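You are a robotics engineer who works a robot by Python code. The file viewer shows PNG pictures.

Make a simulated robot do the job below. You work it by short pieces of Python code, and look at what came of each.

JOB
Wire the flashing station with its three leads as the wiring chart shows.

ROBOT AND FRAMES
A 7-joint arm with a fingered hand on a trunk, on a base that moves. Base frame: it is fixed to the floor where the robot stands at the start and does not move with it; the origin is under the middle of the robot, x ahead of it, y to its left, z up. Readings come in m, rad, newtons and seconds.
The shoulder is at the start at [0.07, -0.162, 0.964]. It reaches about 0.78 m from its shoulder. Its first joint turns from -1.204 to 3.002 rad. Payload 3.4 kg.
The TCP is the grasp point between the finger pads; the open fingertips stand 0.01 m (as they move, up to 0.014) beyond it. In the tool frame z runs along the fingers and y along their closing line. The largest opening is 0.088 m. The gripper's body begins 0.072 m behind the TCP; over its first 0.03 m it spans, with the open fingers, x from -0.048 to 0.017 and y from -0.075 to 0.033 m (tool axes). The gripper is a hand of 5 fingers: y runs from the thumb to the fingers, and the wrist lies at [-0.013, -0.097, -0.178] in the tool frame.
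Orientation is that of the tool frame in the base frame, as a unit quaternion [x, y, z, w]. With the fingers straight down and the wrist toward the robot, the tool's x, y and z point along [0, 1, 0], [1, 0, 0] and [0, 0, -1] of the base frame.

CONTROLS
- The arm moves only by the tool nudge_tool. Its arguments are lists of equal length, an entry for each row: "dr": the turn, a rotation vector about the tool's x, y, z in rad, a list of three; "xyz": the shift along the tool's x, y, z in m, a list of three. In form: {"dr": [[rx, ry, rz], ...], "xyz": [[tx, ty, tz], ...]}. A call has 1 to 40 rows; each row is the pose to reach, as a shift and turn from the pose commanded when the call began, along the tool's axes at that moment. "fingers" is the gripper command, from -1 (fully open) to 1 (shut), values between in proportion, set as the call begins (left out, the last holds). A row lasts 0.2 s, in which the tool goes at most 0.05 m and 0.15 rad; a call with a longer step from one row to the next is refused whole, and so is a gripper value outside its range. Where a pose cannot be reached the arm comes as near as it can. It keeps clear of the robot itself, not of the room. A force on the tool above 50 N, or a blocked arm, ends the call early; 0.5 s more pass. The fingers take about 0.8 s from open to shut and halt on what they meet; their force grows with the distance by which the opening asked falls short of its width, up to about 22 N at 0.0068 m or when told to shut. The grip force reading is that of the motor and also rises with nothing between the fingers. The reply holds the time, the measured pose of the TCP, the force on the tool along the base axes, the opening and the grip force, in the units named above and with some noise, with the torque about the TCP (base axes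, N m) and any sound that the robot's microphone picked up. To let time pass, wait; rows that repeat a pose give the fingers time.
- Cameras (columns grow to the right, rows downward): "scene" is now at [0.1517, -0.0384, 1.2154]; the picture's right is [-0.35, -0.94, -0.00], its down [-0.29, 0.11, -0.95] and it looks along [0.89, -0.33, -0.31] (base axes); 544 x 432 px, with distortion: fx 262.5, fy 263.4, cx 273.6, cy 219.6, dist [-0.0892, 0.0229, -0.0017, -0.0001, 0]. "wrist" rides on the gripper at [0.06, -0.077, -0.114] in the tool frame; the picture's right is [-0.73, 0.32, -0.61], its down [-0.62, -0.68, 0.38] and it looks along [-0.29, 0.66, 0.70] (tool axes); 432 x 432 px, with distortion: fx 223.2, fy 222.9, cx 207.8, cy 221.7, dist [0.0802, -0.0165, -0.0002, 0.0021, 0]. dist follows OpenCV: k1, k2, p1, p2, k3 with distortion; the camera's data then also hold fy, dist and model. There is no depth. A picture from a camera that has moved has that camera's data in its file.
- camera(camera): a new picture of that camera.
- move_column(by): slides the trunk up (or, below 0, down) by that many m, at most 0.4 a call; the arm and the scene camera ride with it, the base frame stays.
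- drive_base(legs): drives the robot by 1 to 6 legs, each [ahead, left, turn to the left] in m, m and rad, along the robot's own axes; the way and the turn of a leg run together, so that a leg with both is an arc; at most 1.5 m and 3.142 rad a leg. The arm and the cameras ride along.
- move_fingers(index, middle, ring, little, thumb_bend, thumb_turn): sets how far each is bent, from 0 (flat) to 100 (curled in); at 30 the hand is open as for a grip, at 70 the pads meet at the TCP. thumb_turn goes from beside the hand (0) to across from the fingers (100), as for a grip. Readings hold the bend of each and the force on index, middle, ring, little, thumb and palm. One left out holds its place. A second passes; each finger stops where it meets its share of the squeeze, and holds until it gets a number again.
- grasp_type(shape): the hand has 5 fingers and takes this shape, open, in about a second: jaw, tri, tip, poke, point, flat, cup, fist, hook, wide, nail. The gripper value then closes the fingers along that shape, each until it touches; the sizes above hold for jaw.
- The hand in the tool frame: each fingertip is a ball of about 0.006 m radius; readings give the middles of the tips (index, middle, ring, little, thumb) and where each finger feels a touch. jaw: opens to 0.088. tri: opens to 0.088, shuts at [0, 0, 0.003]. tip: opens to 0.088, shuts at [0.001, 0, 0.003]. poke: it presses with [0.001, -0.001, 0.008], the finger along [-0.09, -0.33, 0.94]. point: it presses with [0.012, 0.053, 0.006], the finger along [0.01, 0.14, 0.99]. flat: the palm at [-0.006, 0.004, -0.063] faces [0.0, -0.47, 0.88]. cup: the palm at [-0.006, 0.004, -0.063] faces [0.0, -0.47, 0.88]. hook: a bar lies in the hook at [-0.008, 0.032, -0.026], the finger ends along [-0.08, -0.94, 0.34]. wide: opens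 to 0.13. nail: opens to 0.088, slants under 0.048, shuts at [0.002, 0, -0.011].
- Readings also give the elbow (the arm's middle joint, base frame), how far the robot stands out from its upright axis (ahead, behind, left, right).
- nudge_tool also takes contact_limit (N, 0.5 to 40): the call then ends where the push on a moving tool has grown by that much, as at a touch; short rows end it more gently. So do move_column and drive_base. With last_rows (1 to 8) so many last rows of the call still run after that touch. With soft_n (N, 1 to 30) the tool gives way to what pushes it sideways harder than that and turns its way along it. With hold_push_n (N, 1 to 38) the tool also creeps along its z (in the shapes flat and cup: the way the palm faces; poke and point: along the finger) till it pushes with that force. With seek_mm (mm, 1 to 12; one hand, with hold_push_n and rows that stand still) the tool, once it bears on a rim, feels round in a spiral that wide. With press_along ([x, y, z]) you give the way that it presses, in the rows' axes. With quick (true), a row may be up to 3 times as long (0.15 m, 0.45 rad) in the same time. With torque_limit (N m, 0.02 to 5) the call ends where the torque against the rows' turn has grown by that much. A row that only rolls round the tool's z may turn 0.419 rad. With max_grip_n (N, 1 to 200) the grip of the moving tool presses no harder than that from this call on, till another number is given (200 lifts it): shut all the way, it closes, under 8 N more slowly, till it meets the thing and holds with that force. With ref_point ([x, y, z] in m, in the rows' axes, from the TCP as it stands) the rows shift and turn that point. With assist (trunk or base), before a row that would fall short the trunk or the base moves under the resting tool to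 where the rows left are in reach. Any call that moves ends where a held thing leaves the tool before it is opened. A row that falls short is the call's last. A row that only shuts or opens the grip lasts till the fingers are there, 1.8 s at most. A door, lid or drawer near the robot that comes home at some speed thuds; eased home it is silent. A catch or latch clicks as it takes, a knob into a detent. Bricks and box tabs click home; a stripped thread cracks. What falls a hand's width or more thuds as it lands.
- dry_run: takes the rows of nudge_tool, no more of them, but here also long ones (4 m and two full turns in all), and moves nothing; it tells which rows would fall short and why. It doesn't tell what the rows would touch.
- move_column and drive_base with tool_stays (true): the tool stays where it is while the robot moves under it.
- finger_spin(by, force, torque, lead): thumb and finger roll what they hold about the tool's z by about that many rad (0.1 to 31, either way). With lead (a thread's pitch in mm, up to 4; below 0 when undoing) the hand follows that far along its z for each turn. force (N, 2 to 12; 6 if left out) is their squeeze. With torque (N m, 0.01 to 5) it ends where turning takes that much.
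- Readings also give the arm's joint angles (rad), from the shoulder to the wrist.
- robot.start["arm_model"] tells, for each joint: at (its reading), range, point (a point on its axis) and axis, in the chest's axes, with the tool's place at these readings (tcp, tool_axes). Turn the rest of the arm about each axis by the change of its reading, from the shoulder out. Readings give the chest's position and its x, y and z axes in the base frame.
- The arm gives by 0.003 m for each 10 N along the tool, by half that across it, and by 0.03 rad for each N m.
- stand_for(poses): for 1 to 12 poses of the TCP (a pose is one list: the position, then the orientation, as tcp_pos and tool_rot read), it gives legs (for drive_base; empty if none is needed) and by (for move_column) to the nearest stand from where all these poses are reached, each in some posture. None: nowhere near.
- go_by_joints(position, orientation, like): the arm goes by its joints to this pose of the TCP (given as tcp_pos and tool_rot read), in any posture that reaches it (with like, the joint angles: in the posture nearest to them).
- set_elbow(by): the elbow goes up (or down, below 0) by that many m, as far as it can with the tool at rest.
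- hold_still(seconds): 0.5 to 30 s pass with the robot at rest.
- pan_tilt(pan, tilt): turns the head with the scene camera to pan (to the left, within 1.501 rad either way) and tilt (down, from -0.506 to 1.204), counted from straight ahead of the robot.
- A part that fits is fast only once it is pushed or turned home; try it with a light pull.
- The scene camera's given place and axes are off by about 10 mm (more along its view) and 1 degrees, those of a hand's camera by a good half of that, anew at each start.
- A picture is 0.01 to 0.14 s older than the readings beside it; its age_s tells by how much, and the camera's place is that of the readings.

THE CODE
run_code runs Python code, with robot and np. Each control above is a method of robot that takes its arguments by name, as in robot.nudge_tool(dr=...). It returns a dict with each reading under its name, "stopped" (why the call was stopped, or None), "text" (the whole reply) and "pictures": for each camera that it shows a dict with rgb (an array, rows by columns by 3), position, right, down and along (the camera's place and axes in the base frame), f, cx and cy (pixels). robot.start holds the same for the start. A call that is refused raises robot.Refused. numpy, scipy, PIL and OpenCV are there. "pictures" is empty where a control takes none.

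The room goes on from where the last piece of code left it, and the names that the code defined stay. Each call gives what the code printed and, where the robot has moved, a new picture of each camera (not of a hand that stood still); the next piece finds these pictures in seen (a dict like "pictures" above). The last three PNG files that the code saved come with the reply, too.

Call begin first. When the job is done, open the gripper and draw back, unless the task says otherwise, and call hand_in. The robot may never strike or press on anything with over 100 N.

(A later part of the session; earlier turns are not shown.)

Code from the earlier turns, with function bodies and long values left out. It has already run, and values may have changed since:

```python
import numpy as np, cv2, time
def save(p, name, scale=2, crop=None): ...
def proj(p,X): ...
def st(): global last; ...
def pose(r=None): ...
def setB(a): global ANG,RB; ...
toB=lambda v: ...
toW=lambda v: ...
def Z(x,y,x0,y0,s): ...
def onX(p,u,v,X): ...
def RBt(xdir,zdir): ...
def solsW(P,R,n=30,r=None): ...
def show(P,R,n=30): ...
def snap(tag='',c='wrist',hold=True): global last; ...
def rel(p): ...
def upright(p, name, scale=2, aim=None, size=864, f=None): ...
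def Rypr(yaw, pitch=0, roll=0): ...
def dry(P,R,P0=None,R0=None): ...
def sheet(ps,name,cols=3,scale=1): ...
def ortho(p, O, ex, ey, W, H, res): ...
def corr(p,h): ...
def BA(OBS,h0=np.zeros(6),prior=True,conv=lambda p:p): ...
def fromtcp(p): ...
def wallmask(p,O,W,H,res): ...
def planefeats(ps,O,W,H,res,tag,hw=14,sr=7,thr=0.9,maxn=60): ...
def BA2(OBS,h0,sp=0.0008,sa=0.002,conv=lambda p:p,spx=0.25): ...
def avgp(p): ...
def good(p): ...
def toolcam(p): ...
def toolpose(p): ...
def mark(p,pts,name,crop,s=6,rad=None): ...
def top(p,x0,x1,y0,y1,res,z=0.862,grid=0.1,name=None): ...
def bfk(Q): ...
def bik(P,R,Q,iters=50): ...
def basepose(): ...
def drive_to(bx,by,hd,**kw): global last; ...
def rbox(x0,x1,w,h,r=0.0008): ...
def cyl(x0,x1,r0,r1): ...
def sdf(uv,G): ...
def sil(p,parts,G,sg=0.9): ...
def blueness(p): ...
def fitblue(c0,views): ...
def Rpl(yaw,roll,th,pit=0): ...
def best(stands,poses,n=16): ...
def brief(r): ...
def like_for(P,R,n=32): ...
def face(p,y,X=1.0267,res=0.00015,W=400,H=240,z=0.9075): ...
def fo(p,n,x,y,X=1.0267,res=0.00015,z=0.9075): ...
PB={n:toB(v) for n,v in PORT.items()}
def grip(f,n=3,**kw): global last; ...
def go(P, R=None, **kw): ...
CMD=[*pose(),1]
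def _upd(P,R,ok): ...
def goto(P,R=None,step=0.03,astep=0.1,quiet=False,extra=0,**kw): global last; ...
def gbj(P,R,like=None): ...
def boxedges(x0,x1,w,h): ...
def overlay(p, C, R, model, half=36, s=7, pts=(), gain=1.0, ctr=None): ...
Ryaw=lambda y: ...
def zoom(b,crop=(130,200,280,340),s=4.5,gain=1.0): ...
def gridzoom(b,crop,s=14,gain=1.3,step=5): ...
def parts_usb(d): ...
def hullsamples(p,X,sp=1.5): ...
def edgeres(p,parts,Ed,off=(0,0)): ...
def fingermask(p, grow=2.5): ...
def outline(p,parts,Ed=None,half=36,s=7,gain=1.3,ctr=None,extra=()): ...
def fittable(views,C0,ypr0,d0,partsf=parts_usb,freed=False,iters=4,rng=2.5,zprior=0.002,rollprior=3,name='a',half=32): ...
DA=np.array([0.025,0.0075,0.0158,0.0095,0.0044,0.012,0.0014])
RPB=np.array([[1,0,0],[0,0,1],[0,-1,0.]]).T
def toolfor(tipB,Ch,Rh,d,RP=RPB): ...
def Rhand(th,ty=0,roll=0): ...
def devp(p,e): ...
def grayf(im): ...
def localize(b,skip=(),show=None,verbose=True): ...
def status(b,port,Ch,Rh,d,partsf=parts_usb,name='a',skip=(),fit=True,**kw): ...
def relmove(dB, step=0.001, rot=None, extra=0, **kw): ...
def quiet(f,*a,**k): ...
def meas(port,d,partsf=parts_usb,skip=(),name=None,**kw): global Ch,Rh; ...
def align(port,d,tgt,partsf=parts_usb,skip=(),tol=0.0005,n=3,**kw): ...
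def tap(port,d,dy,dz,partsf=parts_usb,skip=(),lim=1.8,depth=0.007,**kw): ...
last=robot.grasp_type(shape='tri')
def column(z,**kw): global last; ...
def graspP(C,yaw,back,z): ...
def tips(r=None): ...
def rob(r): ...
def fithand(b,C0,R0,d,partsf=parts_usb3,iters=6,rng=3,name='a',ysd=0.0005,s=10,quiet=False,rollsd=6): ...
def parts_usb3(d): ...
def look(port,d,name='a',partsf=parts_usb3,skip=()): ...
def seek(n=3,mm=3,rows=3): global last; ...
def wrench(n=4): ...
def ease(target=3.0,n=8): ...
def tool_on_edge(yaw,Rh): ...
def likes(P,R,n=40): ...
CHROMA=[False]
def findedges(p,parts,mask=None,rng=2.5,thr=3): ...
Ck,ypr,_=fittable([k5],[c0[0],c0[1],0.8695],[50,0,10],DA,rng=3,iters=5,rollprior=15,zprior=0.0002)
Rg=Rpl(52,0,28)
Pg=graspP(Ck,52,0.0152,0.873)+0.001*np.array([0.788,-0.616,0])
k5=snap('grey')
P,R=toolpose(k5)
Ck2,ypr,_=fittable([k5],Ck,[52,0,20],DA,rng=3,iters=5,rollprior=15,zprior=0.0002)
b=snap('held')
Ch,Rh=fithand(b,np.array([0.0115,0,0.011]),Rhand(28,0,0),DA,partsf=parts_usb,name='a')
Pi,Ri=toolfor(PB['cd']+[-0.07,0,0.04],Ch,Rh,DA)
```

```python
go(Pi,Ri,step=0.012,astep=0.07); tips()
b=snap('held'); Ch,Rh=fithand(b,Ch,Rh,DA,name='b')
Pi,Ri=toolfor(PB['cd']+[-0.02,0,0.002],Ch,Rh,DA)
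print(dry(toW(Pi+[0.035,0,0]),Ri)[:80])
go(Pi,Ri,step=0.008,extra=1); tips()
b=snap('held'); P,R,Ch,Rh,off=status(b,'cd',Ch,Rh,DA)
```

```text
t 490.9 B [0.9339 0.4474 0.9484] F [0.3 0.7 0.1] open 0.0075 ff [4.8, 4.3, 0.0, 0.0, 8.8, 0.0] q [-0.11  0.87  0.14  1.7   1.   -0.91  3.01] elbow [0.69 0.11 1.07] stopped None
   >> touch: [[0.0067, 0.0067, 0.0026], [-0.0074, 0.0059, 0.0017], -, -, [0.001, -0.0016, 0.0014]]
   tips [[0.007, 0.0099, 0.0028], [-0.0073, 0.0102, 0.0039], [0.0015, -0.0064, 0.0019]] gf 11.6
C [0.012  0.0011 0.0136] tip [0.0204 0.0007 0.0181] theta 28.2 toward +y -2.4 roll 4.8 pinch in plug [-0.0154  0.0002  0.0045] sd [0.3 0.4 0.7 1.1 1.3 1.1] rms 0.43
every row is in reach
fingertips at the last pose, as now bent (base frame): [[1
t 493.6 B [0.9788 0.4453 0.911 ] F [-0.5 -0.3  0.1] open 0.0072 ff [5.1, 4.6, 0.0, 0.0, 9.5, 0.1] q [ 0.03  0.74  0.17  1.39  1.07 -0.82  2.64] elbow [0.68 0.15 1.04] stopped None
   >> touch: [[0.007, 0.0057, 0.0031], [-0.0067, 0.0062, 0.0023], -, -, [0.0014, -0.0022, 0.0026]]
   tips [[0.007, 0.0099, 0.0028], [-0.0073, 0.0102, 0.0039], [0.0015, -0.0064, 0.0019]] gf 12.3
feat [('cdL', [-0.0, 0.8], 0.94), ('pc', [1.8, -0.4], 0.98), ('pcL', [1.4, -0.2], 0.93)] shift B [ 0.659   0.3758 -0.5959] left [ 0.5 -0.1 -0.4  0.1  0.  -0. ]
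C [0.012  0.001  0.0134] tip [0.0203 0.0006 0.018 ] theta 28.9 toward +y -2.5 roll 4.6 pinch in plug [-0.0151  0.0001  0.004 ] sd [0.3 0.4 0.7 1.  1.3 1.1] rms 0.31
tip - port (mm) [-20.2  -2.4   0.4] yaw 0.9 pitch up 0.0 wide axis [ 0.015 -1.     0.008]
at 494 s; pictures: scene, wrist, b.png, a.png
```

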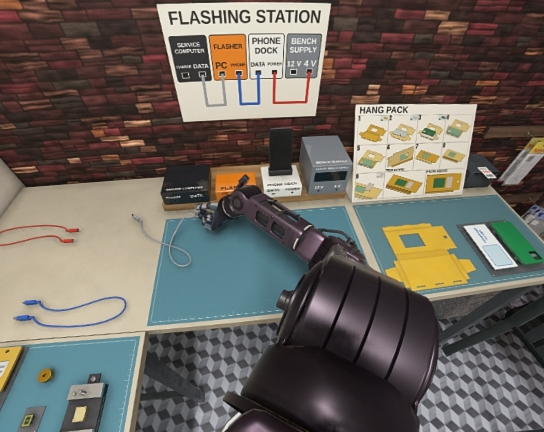

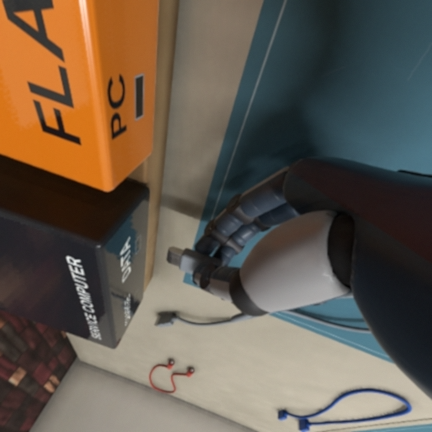

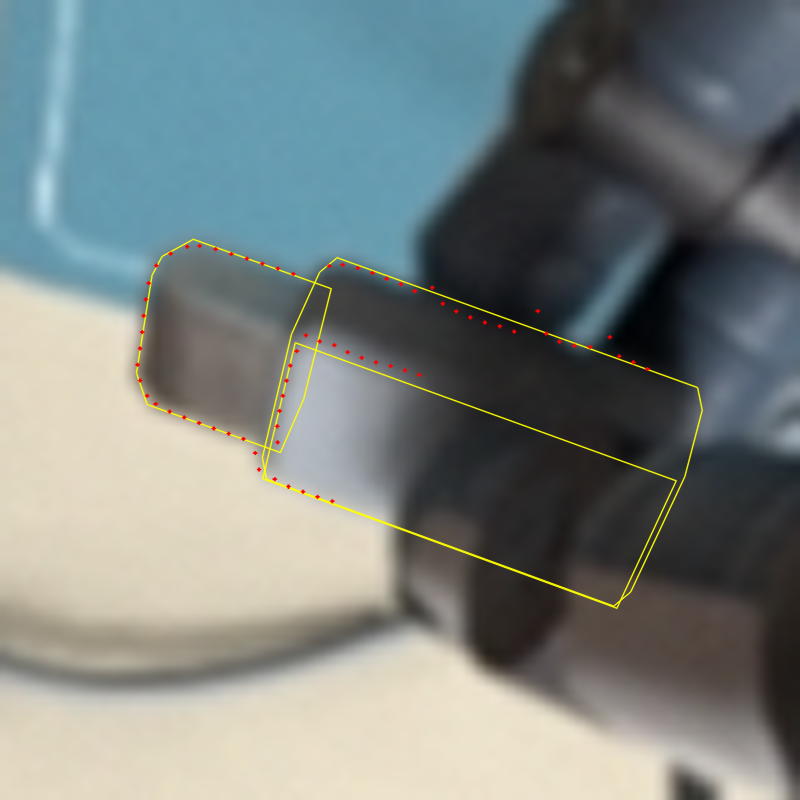

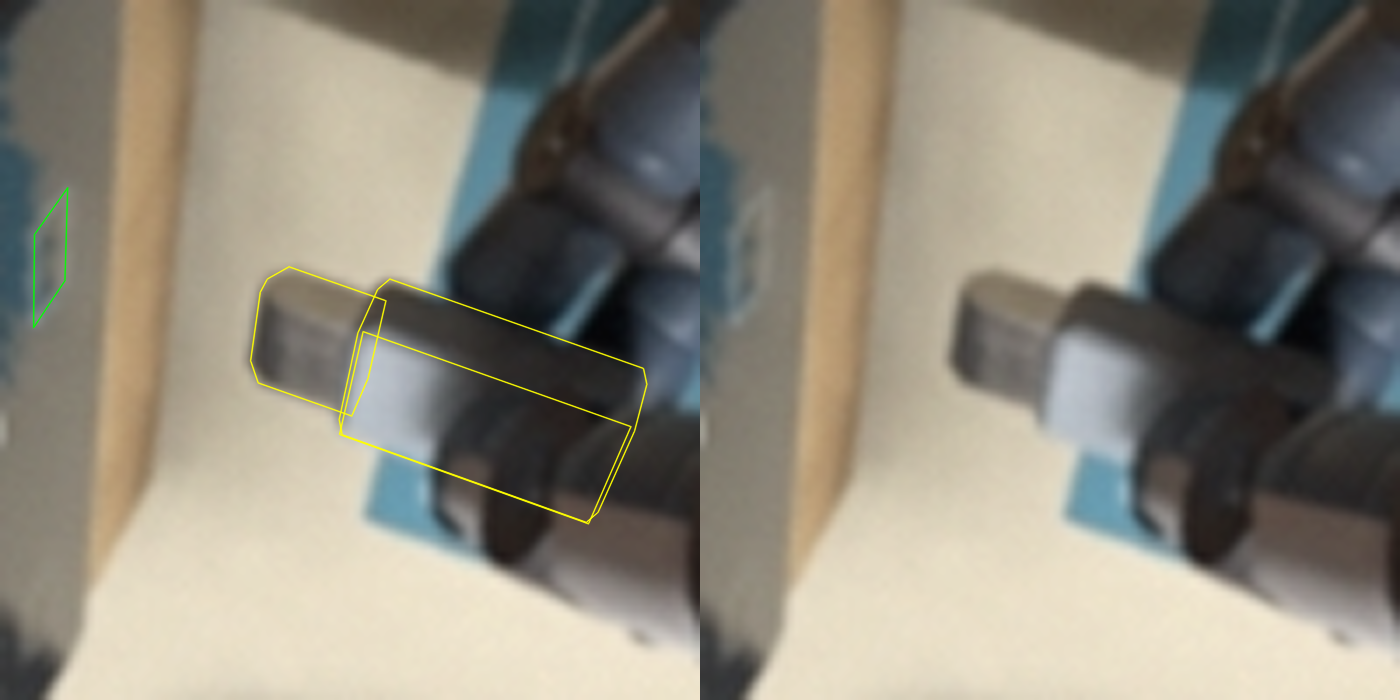

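```python
CMD[:]=[P,R,4]
relmove([0.012,0.0028,-0.0004],step=0.004,extra=1)
SK_=('cd','cdL')
off=align('cd',DA,[-0.0025,0.0004,0.0],skip=SK_,n=4,name='b')
relmove([0.008,0,0],step=0.0008,contact_limit=3)
off,b=meas('cd',DA,skip=SK_,name='a')
```

```text
t 495.3 B [0.9924 0.4483 0.9109] F [-0.6 -0.8 -1.1] open 0.0067 ff [4.6, 4.9, 0.0, 0.0, 9.4, 0.0] q [ 0.09  0.74  0.15  1.32  1.1  -0.82  2.59] elbow [0.69 0.16 1.05] stopped None
   >> touch: [[0.0083, 0.0064, 0.0035], [-0.0068, 0.0058, 0.0014], -, -, [0.0008, -0.0022, 0.0013]]
  off [-7.1  0.4  1.2] yaw 1.3 pitch 0.4 Ch [11.9  1.1 13.9] tcp [-33.6  -6.4   3.5] F [-0.   0.3 -0.3] ff 4.6,9.2
  off [-3.6  0.8  0.5] yaw 1.8 pitch 0.0 Ch [11.8  1.1 14. ] tcp [-30.1  -6.1   2.9] F [-0.2  0.2 -0.2] ff 4.6,9.2
  off [-2.6  0.6 -0.5] yaw 1.9 pitch -0.1 Ch [11.8  1.1 13.9] tcp [-28.9  -6.3   1.9] F [ 0.2  0.4 -0.1] ff 4.6,9.2
t 500.6 B [1.001  0.4481 0.9086] F [-1.4 -0.1 -1.3] open 0.0067 ff [5.1, 4.9, 0.0, 0.0, 9.2, 0.1] q [ 0.13  0.74  0.14  1.26  1.13 -0.82  2.54] elbow [0.69 0.16 1.05] stopped stopped in row 10: the force on the tool changed by as much as was asked; the commanded pose now lies on the row's line, as far along as the tool got
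   >> touch: [[0.0077, 0.0059, 0.0028], [-0.007, 0.0061, 0.0019], -, -, [0.0005, -0.0022, 0.0024]]
   >> stopped in row 10: the force on the tool changed by as much as was asked; the commanded pose now lies on the row's line, as far along as the tool got
  off [2.7 0.  0.1] yaw -0.6 pitch 1.3 Ch [11.7  1.1 13.6] tcp [-23.5  -6.2   2.2] F [-1.9 -0.5 -1. ] ff 5.1,9.2
at 501 s; pictures: scene, wrist, b.png, a.png
```

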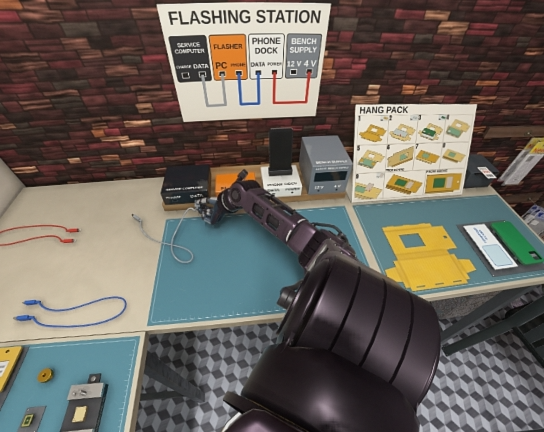

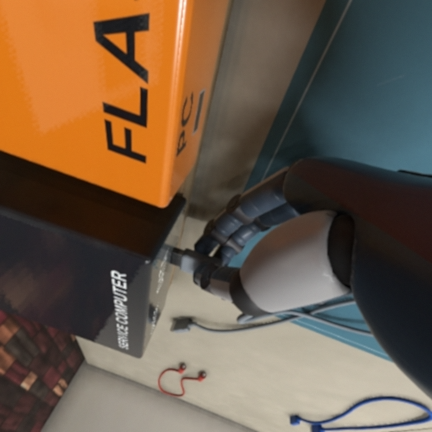

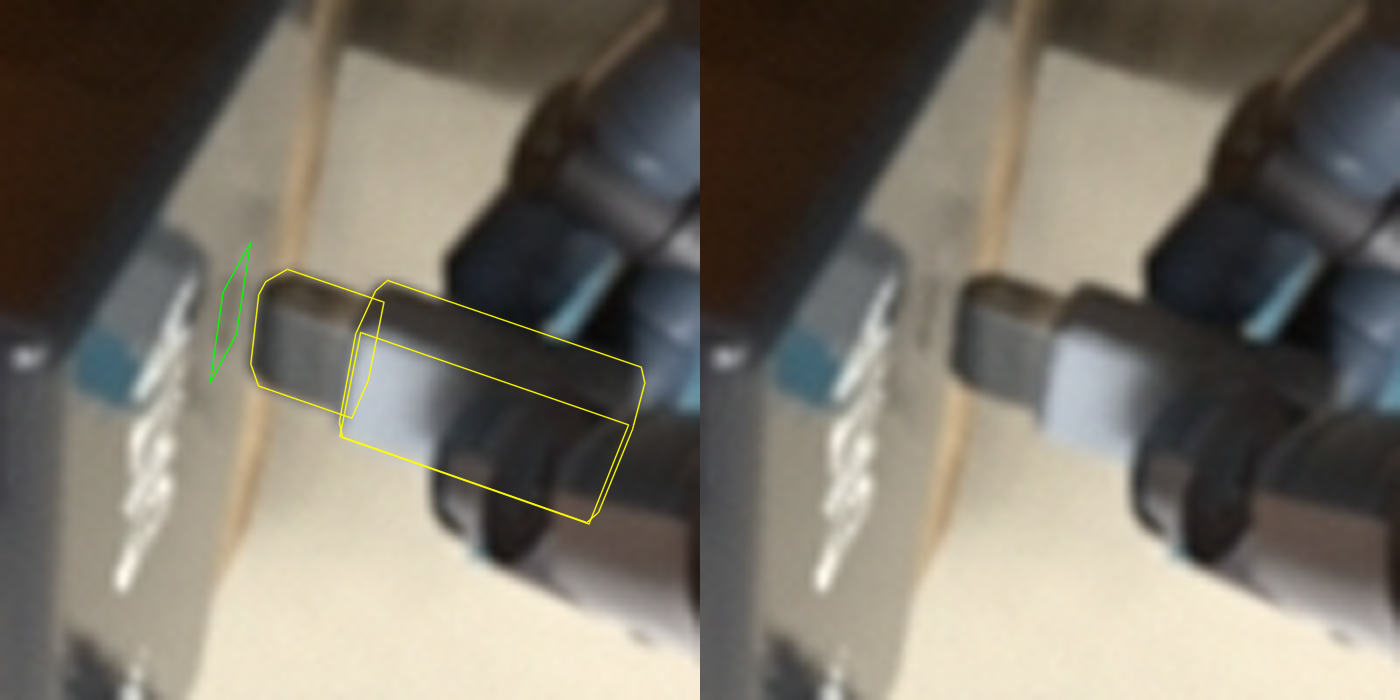

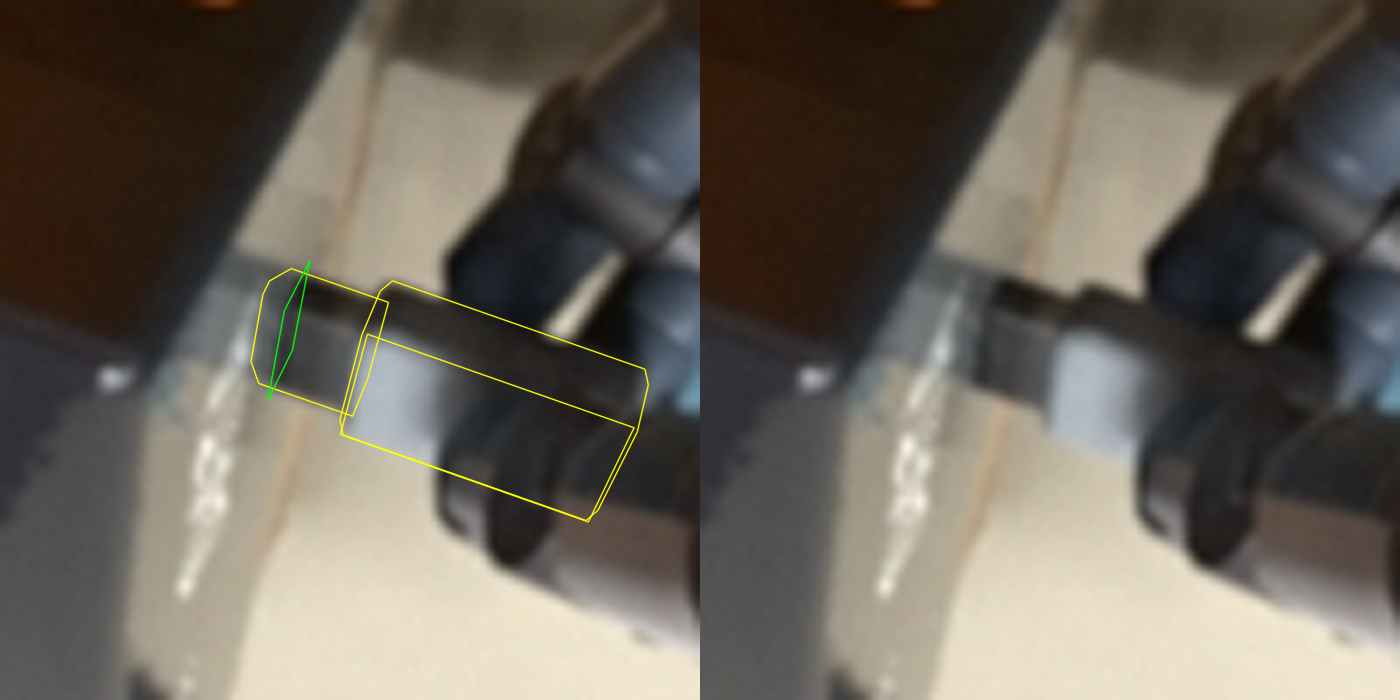

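```python
_fm=fingermask; HIDE=[None]
def fingermask(p,grow=2.5):
    m=_fm(p,grow)
    if HIDE[0] is not None:
        c=PB[HIDE[0]]; uv=proj(good(p),toW([c+[x,a*0.012,b_*0.007] for x in (0.0,0.014) for a in (1,-1) for b_ in (1,-1)]))
        cv2.fillPoly(m,[cv2.convexHull(uv.round().astype(np.int32))],1)
    return m
def push(port,d,n=4,dx=0.0015,fmax=9,partsf=parts_usb3,skip=(),k=0.0004):
    HIDE[0]=port
    try:
        for i in range(n):
            F=toB(last['mean force']) if 'mean force' in last else toB(last['contact_force'])
            lat=np.clip(k*F[1:]*(np.abs(F[1:])>0.5),-0.0007,0.0007)
            relmove([dx,*lat],step=0.0005,extra=1,quiet=True)
            off,b=meas(port,d,partsf,skip,name='a'); print('     ',last.get('touch'), [l for l in last['text'].split('\n') if 'sound' in l or 'click' in l])
            if -toB(last['mean force'])[0]>fmax: break
    finally: HIDE[0]=None
_goto=goto
def goto(*a,**k):
    r=_goto(*a,**k)
    if k.get('quiet'):
        for l in r['text'].split('\n'):
            if any(w in l for w in ('sound','click','heard','thud','out of reach')): print('   >>',l)
    return r
push('cd',DA,4,skip=SK_)
```

```text
off [ 2.8  2.4 -1.7] yaw 6.0 pitch -2.2 Ch [10.   1.6 14.8] tcp [-22.4  -6.8   1.6] F [-3.8  0.1 -0. ] ff 5.2,10.3
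      [[0.0066, 0.0064, 0.0034], [-0.0073, 0.0066, 0.0019], None, None, [0.0013, -0.002, 0.0019]] []
  off [ 2.7  2.5 -1.9] yaw 8.3 pitch -3.8 Ch [ 9.8  1.6 14.6] tcp [-22.1  -6.9   1.8] F [-5.  -0.2 -0.3] ff 5.5,10.3
      [[0.0071, 0.0054, 0.003], [-0.008, 0.0058, 0.002], None, None, [-0.0001, -0.0025, 0.002]] []
  off [ 2.9  2.5 -1.4] yaw 9.0 pitch -0.7 Ch [ 9.1  0.9 14.7] tcp [-21.4  -7.6   0.9] F [-6.3 -0.7  0.4] ff 4.7,10.6
      [[0.0068, 0.0059, 0.0027], [-0.0082, 0.006, 0.0019], None, None, [-0.0004, -0.0022, 0.0021]] []
  off [ 3.9  3.4 -2.5] yaw 9.1 pitch -1.5 Ch [ 8.9  1.3 15. ] tcp [-20.3  -7.    0.4] F [-7.  -0.6  0.2] ff 5.0,10.7
      [[0.0074, 0.0053, 0.0035], [-0.0081, 0.0066, 0.0023], None, None, [0.0002, -0.0013, 0.0024]] []
at 508 s; pictures: scene, wrist, a.png
```

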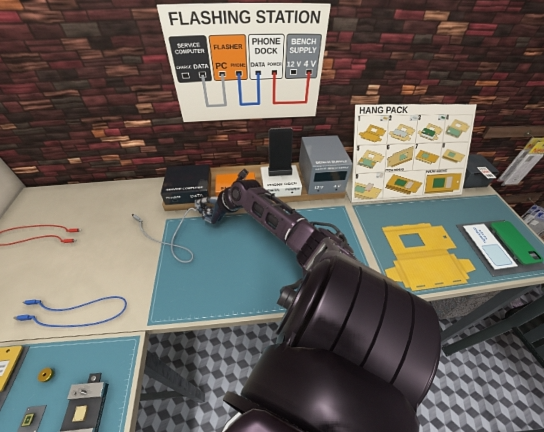

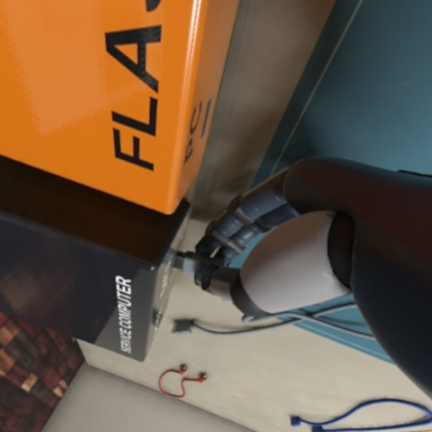

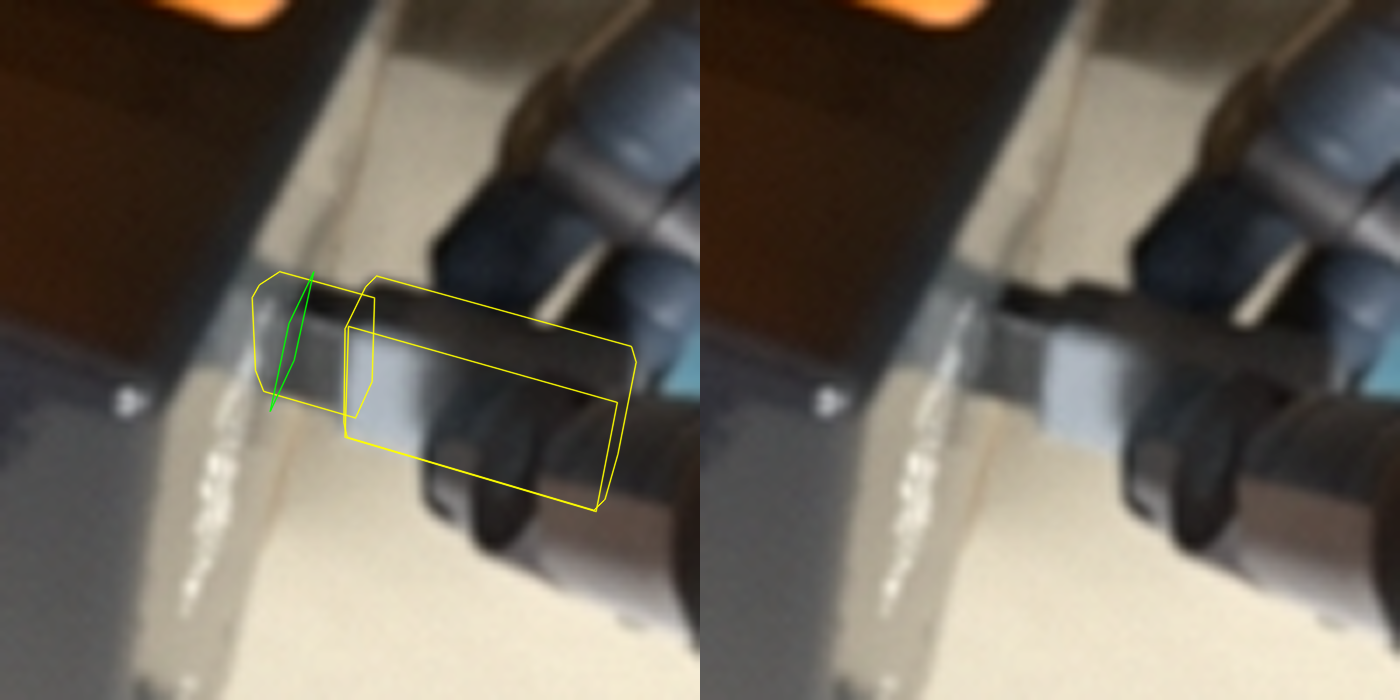

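```python
def nud(dB,port,d,partsf=parts_usb3,skip=(),rot=None,name='a'):
    HIDE[0]=port
    try:
        relmove(np.array(dB)/1000,step=0.0005,extra=1,quiet=True,rot=rot)
        off,b=meas(port,d,partsf,skip,name=name)
    finally: HIDE[0]=None
    return off
nud([0,1.5,0],'cd',DA,skip=SK_)
nud([0,1.5,0],'cd',DA,skip=SK_,name='b')
grip(1.0,2,max_grip_n=15)
nud([1.5,0.5,0],'cd',DA,skip=SK_)
nud([1.5,0,0],'cd',DA,skip=SK_); wrench(3)
```

```text
off [ 4.   2.2 -0.9] yaw 5.3 pitch -1.5 Ch [ 9.8  1.2 13.7] tcp [-20.5  -6.    1.8] F [-7.2 -1.  -0.2] ff 5.4,10.9
  off [ 4.2  2.8 -1.8] yaw 4.3 pitch -2.1 Ch [ 9.9  1.5 13.5] tcp [-20.3  -4.9   1.3] F [-8.2 -1.6 -0.4] ff 5.6,11.0
t 510.9 B [1.0046 0.4497 0.9089] F [-8.1 -2.2 -0.7] open 0.0083 ff [6.9, 6.1, 0.1, 0.1, 13.4, 0.0] q [ 0.16  0.74  0.13  1.22  1.14 -0.83  2.51] elbow [0.69 0.17 1.05] stopped None
   >> touch: [[0.0069, 0.0056, 0.002], [-0.0091, 0.006, 0.002], -, -, [0.0003, -0.002, 0.0017]]
  off [ 4.1  1.3 -0.2] yaw 1.1 pitch -0.7 Ch [ 9.9  1.3 12.5] tcp [-19.9  -5.1   2.4] F [-9.4 -2.3  0.3] ff 6.9,14.0
  off [ 4.8  3.2 -2.9] yaw 2.6 pitch 1.1 Ch [ 8.7  1.2 12.7] tcp [-18.3  -4.2  -0.6] F [-11.5  -2.2   0. ] ff 6.5,14.0
F [-11.6  -2.3  -0. ] T [ 0.031 -0.008 -0.013] line of action (Y,Z mm at TCP X) [-1.1  0.7]
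at 516 s; pictures: scene, wrist, b.png, a.png
```

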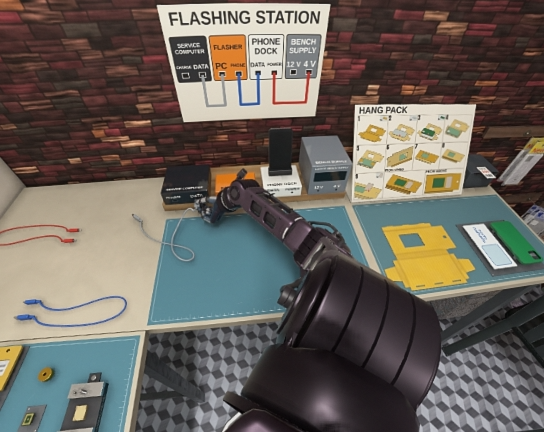

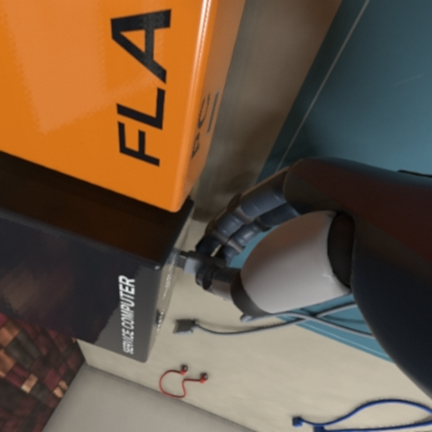

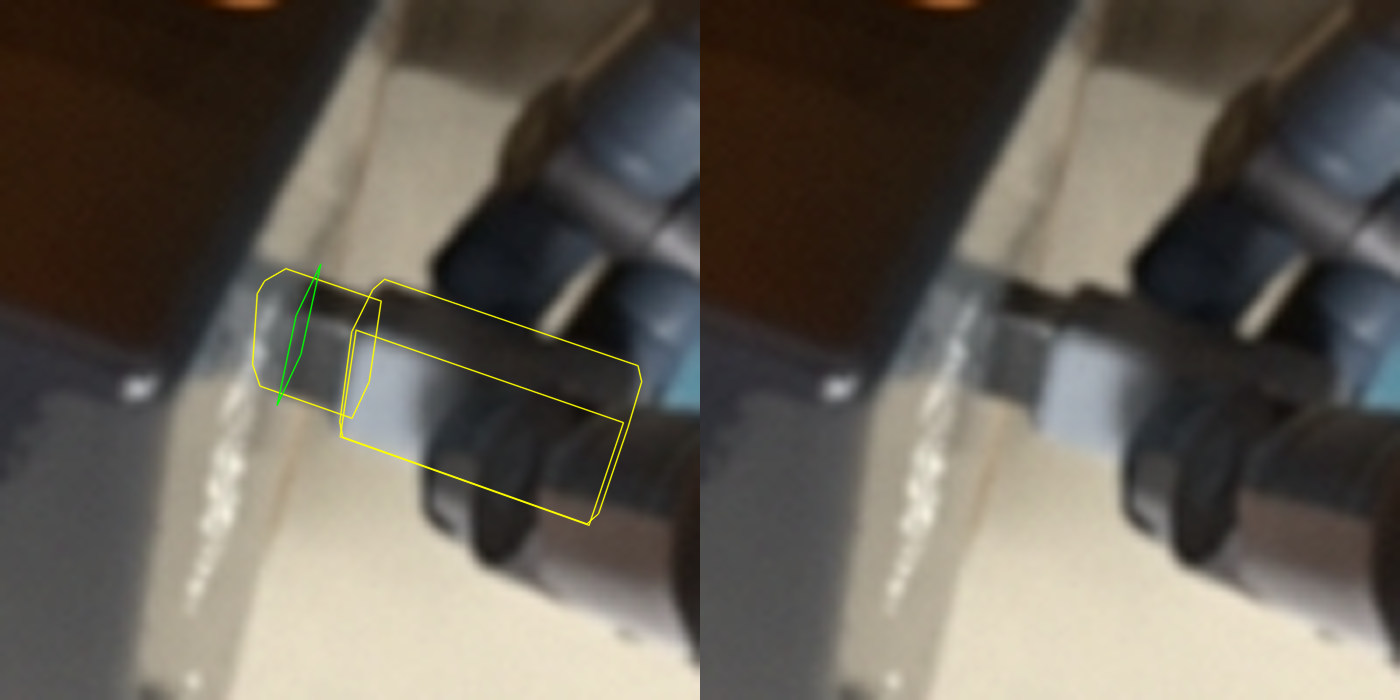

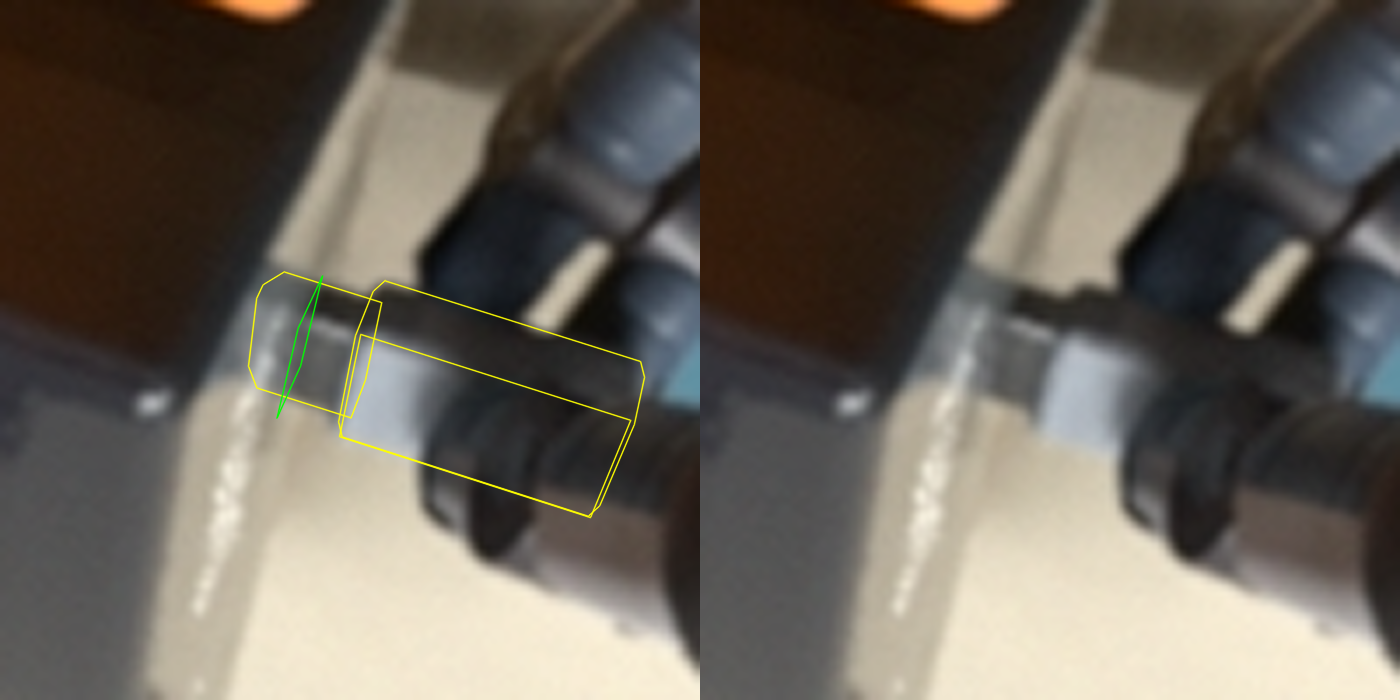

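```python
grip(1.0,2,max_grip_n=20)
nud([1.5,0,0.3],'cd',DA,skip=SK_,name='b'); print(last.get('touch'))
nud([1.5,0,0],'cd',DA,skip=SK_); print(last.get('touch')); wrench(2)
```

```text
t 516.1 B [1.0068 0.449  0.9073] F [-11.8  -2.1   0.3] open 0.0077 ff [8.5, 9.2, 0.0, 0.0, 19.4, 0.0] q [ 0.18  0.74  0.13  1.19  1.15 -0.83  2.49] elbow [0.69 0.17 1.05] stopped None
   >> touch: [[0.0057, 0.0062, 0.0021], [-0.009, 0.007, 0.0018], -, -, [0.0002, -0.001, 0.0007]]
  off [ 7.   2.4 -1.6] yaw 6.5 pitch -1.2 Ch [10.4  1.5 12.9] tcp [-17.6  -5.    1.4] F [-11.3  -2.   -0.4] ff 9.2,20.3
[[0.0066, 0.0064, 0.0016], [-0.004, 0.0064, 0.0024], None, None, [0.0013, -0.002, 0.001]]
   >> heard: snap
  off [-157.8  -16.1   16.4] yaw 4.8 pitch -6.0 Ch [-127.9   -6.5  -83.4] tcp [-15.6  -4.6   3.2] F [-10.2  -1.4   0.2] ff 9.2,20.5
[[0.0072, 0.0054, 0.0021], [-0.0047, 0.0063, 0.0021], None, None, [0.0024, -0.0028, 0.0015]]
F [-9.6 -1.8  0.6] T [0.004 0.018 0.01 ] line of action (Y,Z mm at TCP X) [ 1.  -1.8]
at 520 s; pictures: scene, wrist, b.png, a.png
```

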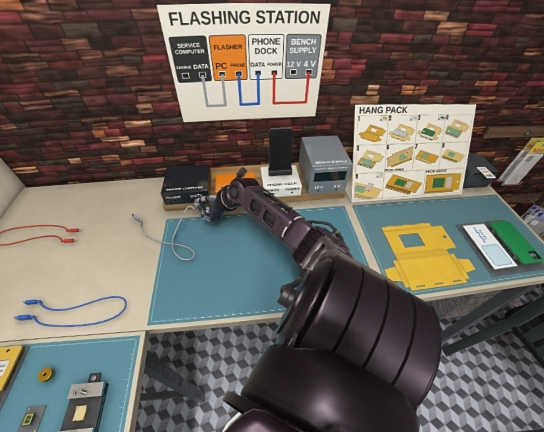

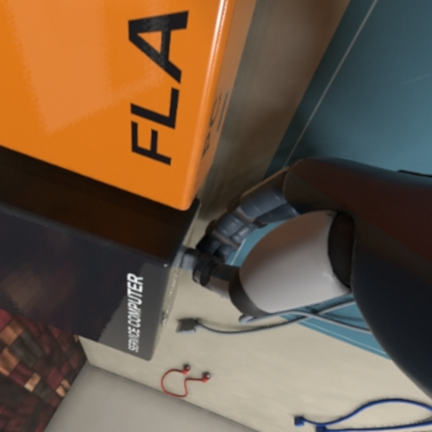

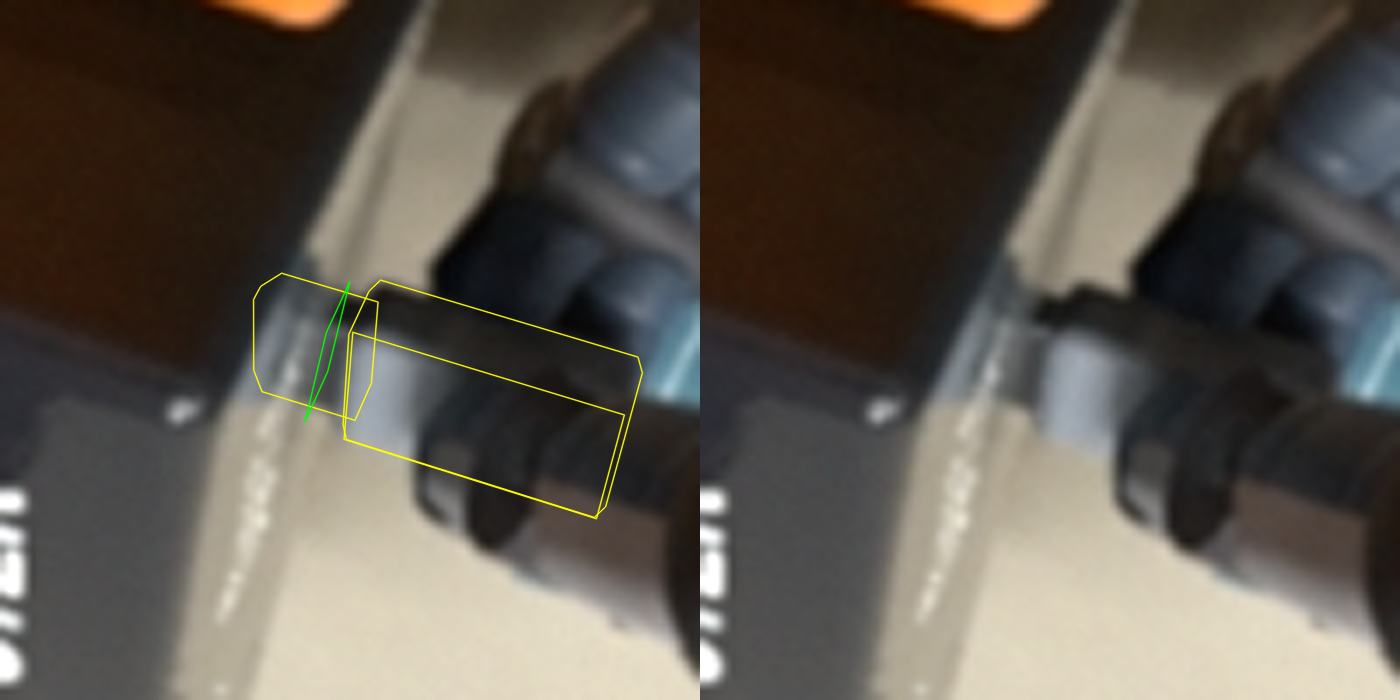

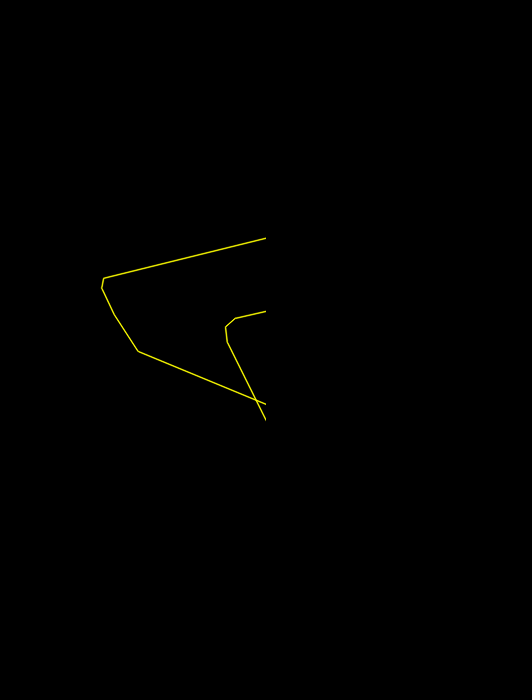

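```python
print(pose()); print(CMD)
print(last.keys())
print(last['text'])
```

```text
(array([ 1.0397, -0.3768,  0.9106]), array([[ 0.3097, -0.0907,  0.9465],
       [-0.9508, -0.0336,  0.3079],
       [ 0.0039, -0.9953, -0.0967]]))
[array([ 1.0399, -0.3773,  0.9089]), array([[ 0.3089, -0.092 ,  0.9466],
       [-0.9511, -0.0332,  0.3071],
       [ 0.0032, -0.9952, -0.0977]]), 4]
dict_keys(['stopped', 'text', 'time_s', 'tcp_pos', 'tool_rot', 'contact_force', 'mean force', 'ft_torque', 'opening', 'grip_force', 'shape', 'bend', 'finger forces', 'fingertips', 'touch', 'joint angles', 'elbow', 'trunk travel left (down, up)', 'robot x, y, heading', 'stands out', 'chest position', 'chest axes', 'head pan, tilt', 'pictures'])
time_s: 520.4
tcp_pos: [1.0397, -0.3768, 0.9106]
tool_rot: [0.6, -0.434, 0.396, -0.543]
contact_force: [-8.6, 6.2, 1.0]
mean force: [-8.56, 5.35, 0.77]
ft_torque: [0.01, -0.01, 0.02]
opening: 0.0067
grip_force: 20.1
shape: tri
bend: [67.0, 68.0, 100.0, 100.0, 68.0, 100.0]
finger forces: [7.7, 11.7, 0.1, 0.0, 20.5, 0.1]
fingertips: [[0.0074, 0.0096, 0.0029], [-0.0047, 0.0092, 0.0029], [-0.0206, -0.0047, -0.0548], [-0.0315, -0.0042, -0.0595], [0.0023, -0.0052, 0.0012]]
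touch: [[0.0072, 0.0056, 0.0018], [-0.0046, 0.0055, 0.0016], -, -, [0.0018, -0.0016, 0.0005]]
joint angles: [0.183, 0.742, 0.129, 1.185, 1.148, -0.827, 2.487]
elbow: [0.6216, -0.3571, 1.0499]
trunk travel left (down, up): [-0.755, 0.185]
robot x, y, heading: [0.4129, -0.0203, 0.197]
stands out: [0.556, 0.261, 0.261, 0.566]
chest position: [0.4115, -0.0214, 1.2683]
chest axes: [[0.9805, 0.1967, 0.0014], [-0.1967, 0.9805, 0.0007], [-0.0012, -0.0009, 1.0]]
head pan, tilt: [-1.098, 0.852]
at 520 s; pictures: none, as the robot has not moved
```

```python
p0=toB(pose()[0]); print(p0-PB['cd'])
for k in range(2):
    relmove([0.0007,0,0],step=0.0005,extra=2,quiet=True); st(); print(np.round((toB(pose()[0])-PB['cd'])*1000,1),np.round(toB(last['mean force']),1),last['finger forces'])
ease(0.5)
print(np.round((toB(pose()[0])-PB['cd'])*1000,1))
for k in range(3):
    relmove([-0.0006,0,0],step=0.0005,extra=2,quiet=True); st(); F=toB(last['mean force']); print(np.round((toB(pose()[0])-PB['cd'])*1000,1),np.round(F,1),last['finger forces'])
    if F[0]>2.5: break
ease(0.5)
b=snap('seated'); save(b,'a',2)
```

```text
[-0.0166 -0.0022  0.0037]
[-16.4  -2.3   3.5] [-12.1  -1.4   1. ] [7.7, 11.8, 0.0, 0.1, 20.6, 0.1]
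[-16.2  -2.3   3.8] [-12.2  -1.2   0.4] [8.1, 12.3, 0.0, 0.1, 20.2, 0.0]
t 529.4 B [1.0084 0.4509 0.9101] F [-0.3 -1.3  1.7] open 0.0076 ff [8.9, 7.4, 0.1, 0.0, 18.0, 0.0] q [ 0.17  0.74  0.13  1.22  1.13 -0.83  2.51] elbow [0.7  0.17 1.05] stopped None
   >> touch: [[0.0106, 0.0067, 0.0023], [-0.009, 0.007, 0.0034], -, -, [0.0027, -0.0016, 0.0009]]
[-18.2  -1.5   3.2]
[-18.2  -2.4   1.6] [ 2.  -1.8  1.6] [7.1, 7.6, 0.0, 0.1, 16.4, 0.0]
[-17.9  -2.5   1.2] [ 3.4 -2.2  2.4] [7.7, 7.9, 0.1, 0.0, 17.5, 0.0]
t 541.2 B [1.0103 0.4493 0.9085] F [-0.7 -1.9  1.6] open 0.0082 ff [8.8, 8.4, 0.0, 0.0, 18.4, 0.0] q [ 0.18  0.74  0.13  1.19  1.14 -0.82  2.49] elbow [0.69 0.17 1.05] stopped None
   >> touch: [[0.0045, 0.0061, 0.0026], [-0.0069, 0.0059, 0.0016], -, -, [-0.0012, -0.0017, 0.0005]]
at 542 s; pictures: scene, wrist, a.png
```

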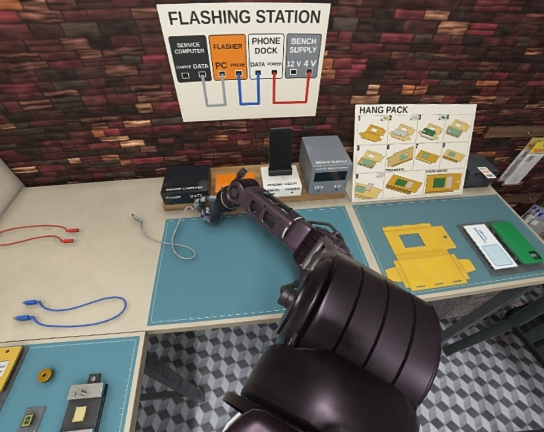

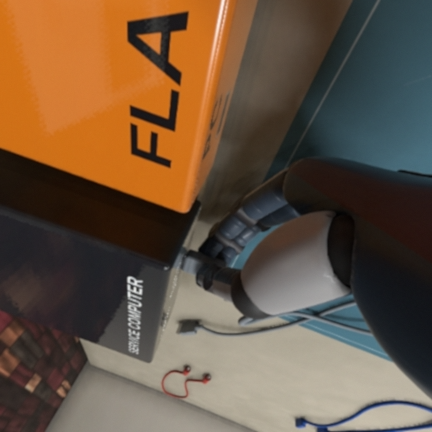

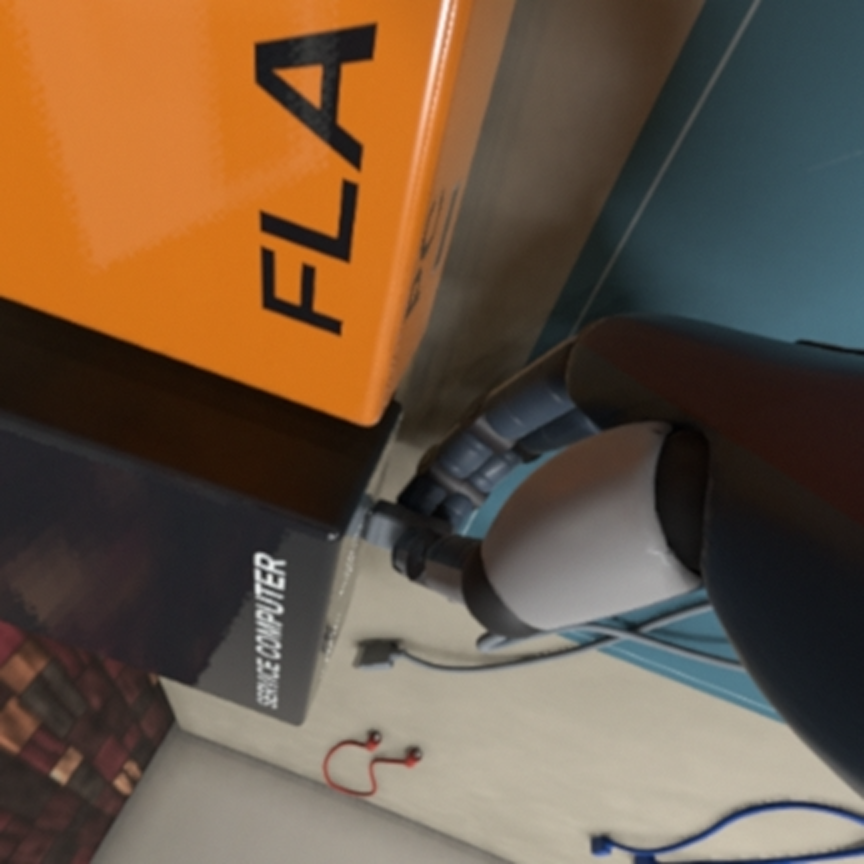

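```python
grip(0.55,5,max_grip_n=200)
print(last['fingertips'])
P,R=CMD[0].copy(),CMD[1].copy()
zt=toB(R[:,2]); print(zt, toB(R[:,0]),toB(R[:,1]))
d=-zt.copy(); d[2]=0; d/=np.linalg.norm(d)
relmove(d*0.015,step=0.003,contact_limit=4); 
relmove(d*0.025,step=0.005,contact_limit=4)
b=snap('seated2'); save(b,'a',2)
```

```text
t 543.5 B [1.0118 0.4504 0.9085] F [-0.3 -0.6  0.3] open 0.0188 ff [0.0, 0.0, 0.0, 0.1, 0.0, 0.0] q [ 0.18  0.74  0.13  1.19  1.14 -0.82  2.49] elbow [0.7  0.17 1.05] stopped None
[[0.0066, 0.0156, 0.0046], [-0.0073, 0.015, 0.0029], [-0.0209, -0.0056, -0.0476], [-0.03, -0.0064, -0.0521], [-0.0001, -0.0154, 0.0021]]
[ 0.4711  0.8768 -0.0959] [ 0.8811 -0.4728  0.0053] [-0.0407 -0.087  -0.9954]
t 545.1 B [1.0052 0.4384 0.9082] F [-0.7 -0.6  1. ] open 0.0188 ff [0.0, 0.0, 0.0, 0.0, 0.0, 0.1] q [ 0.11  0.75  0.17  1.25  1.15 -0.83  2.51] elbow [0.69 0.16 1.05] stopped None
t 546.7 B [0.9923 0.4158 0.9088] F [0.7 0.1 0.1] open 0.0188 ff [0.0, 0.0, 0.1, 0.0, 0.1, 0.1] q [-0.    0.76  0.23  1.34  1.18 -0.82  2.52] elbow [0.68 0.13 1.05] stopped None
at 547 s; pictures: scene, wrist, a.png
```

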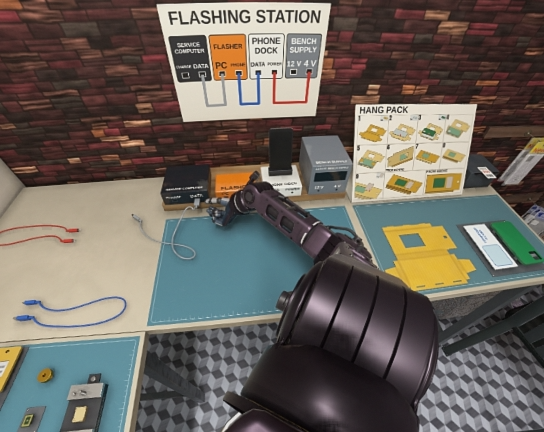

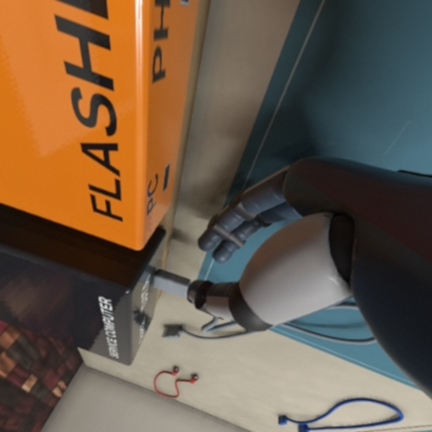

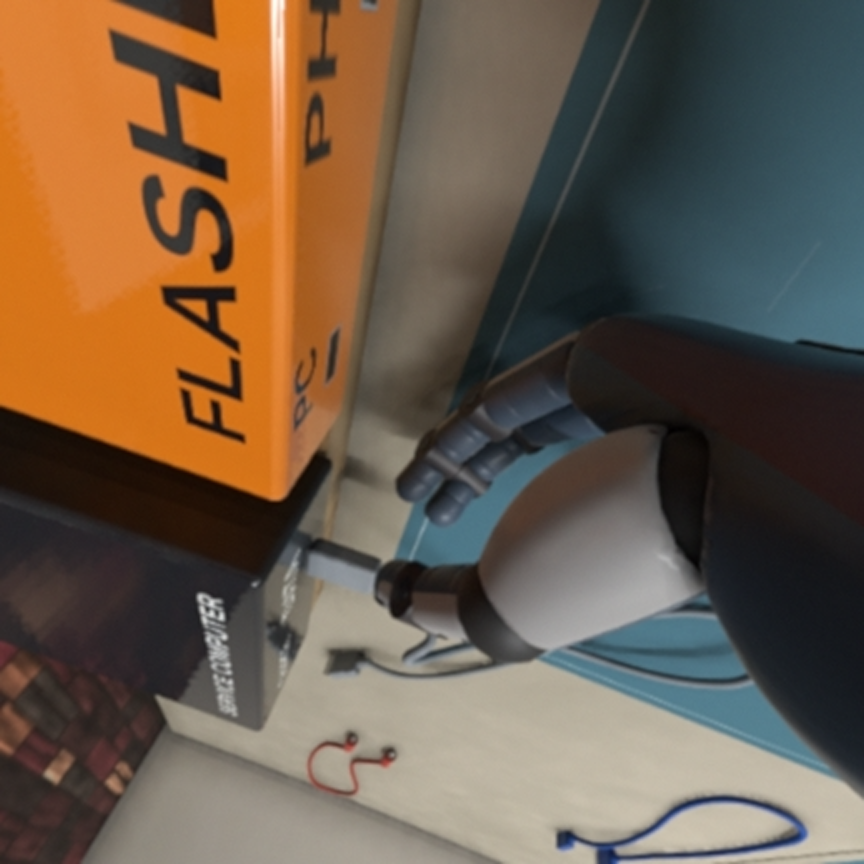

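```python
relmove([-0.02,-0.03,0.005],step=0.01,contact_limit=5)
b=snap('seated3'); save(b,'a',4,crop=(100,200,260,360)) if False else None
zoom_=zoom(b,(110,200,270,360),6,1.6)
sheet([zoom_],'a',1)
relmove([0,0,0.10],step=0.03)
print(RPB)
```

```text
t 549.1 B [0.9719 0.3872 0.9137] F [ 1.1  0.6 -0.2] open 0.0188 ff [0.0, 0.1, 0.1, 0.1, 0.0, 0.0] q [-0.17  0.77  0.34  1.47  1.2  -0.83  2.55] elbow [0.66 0.1  1.05] stopped None
t 550.9 B [0.9712 0.3856 1.0129] F [ 0.3  0.8 -0.2] open 0.0188 ff [0.1, 0.0, 0.0, 0.1, 0.0, 0.1] q [-0.24  0.91  0.48  1.71  1.19 -1.    2.8 ] elbow [0.68 0.08 1.09] stopped None
[[ 1.  0.  0.]
 [ 0.  0. -1.]
 [ 0.  1.  0.]]
at 551 s; pictures: scene, wrist, a.png
```

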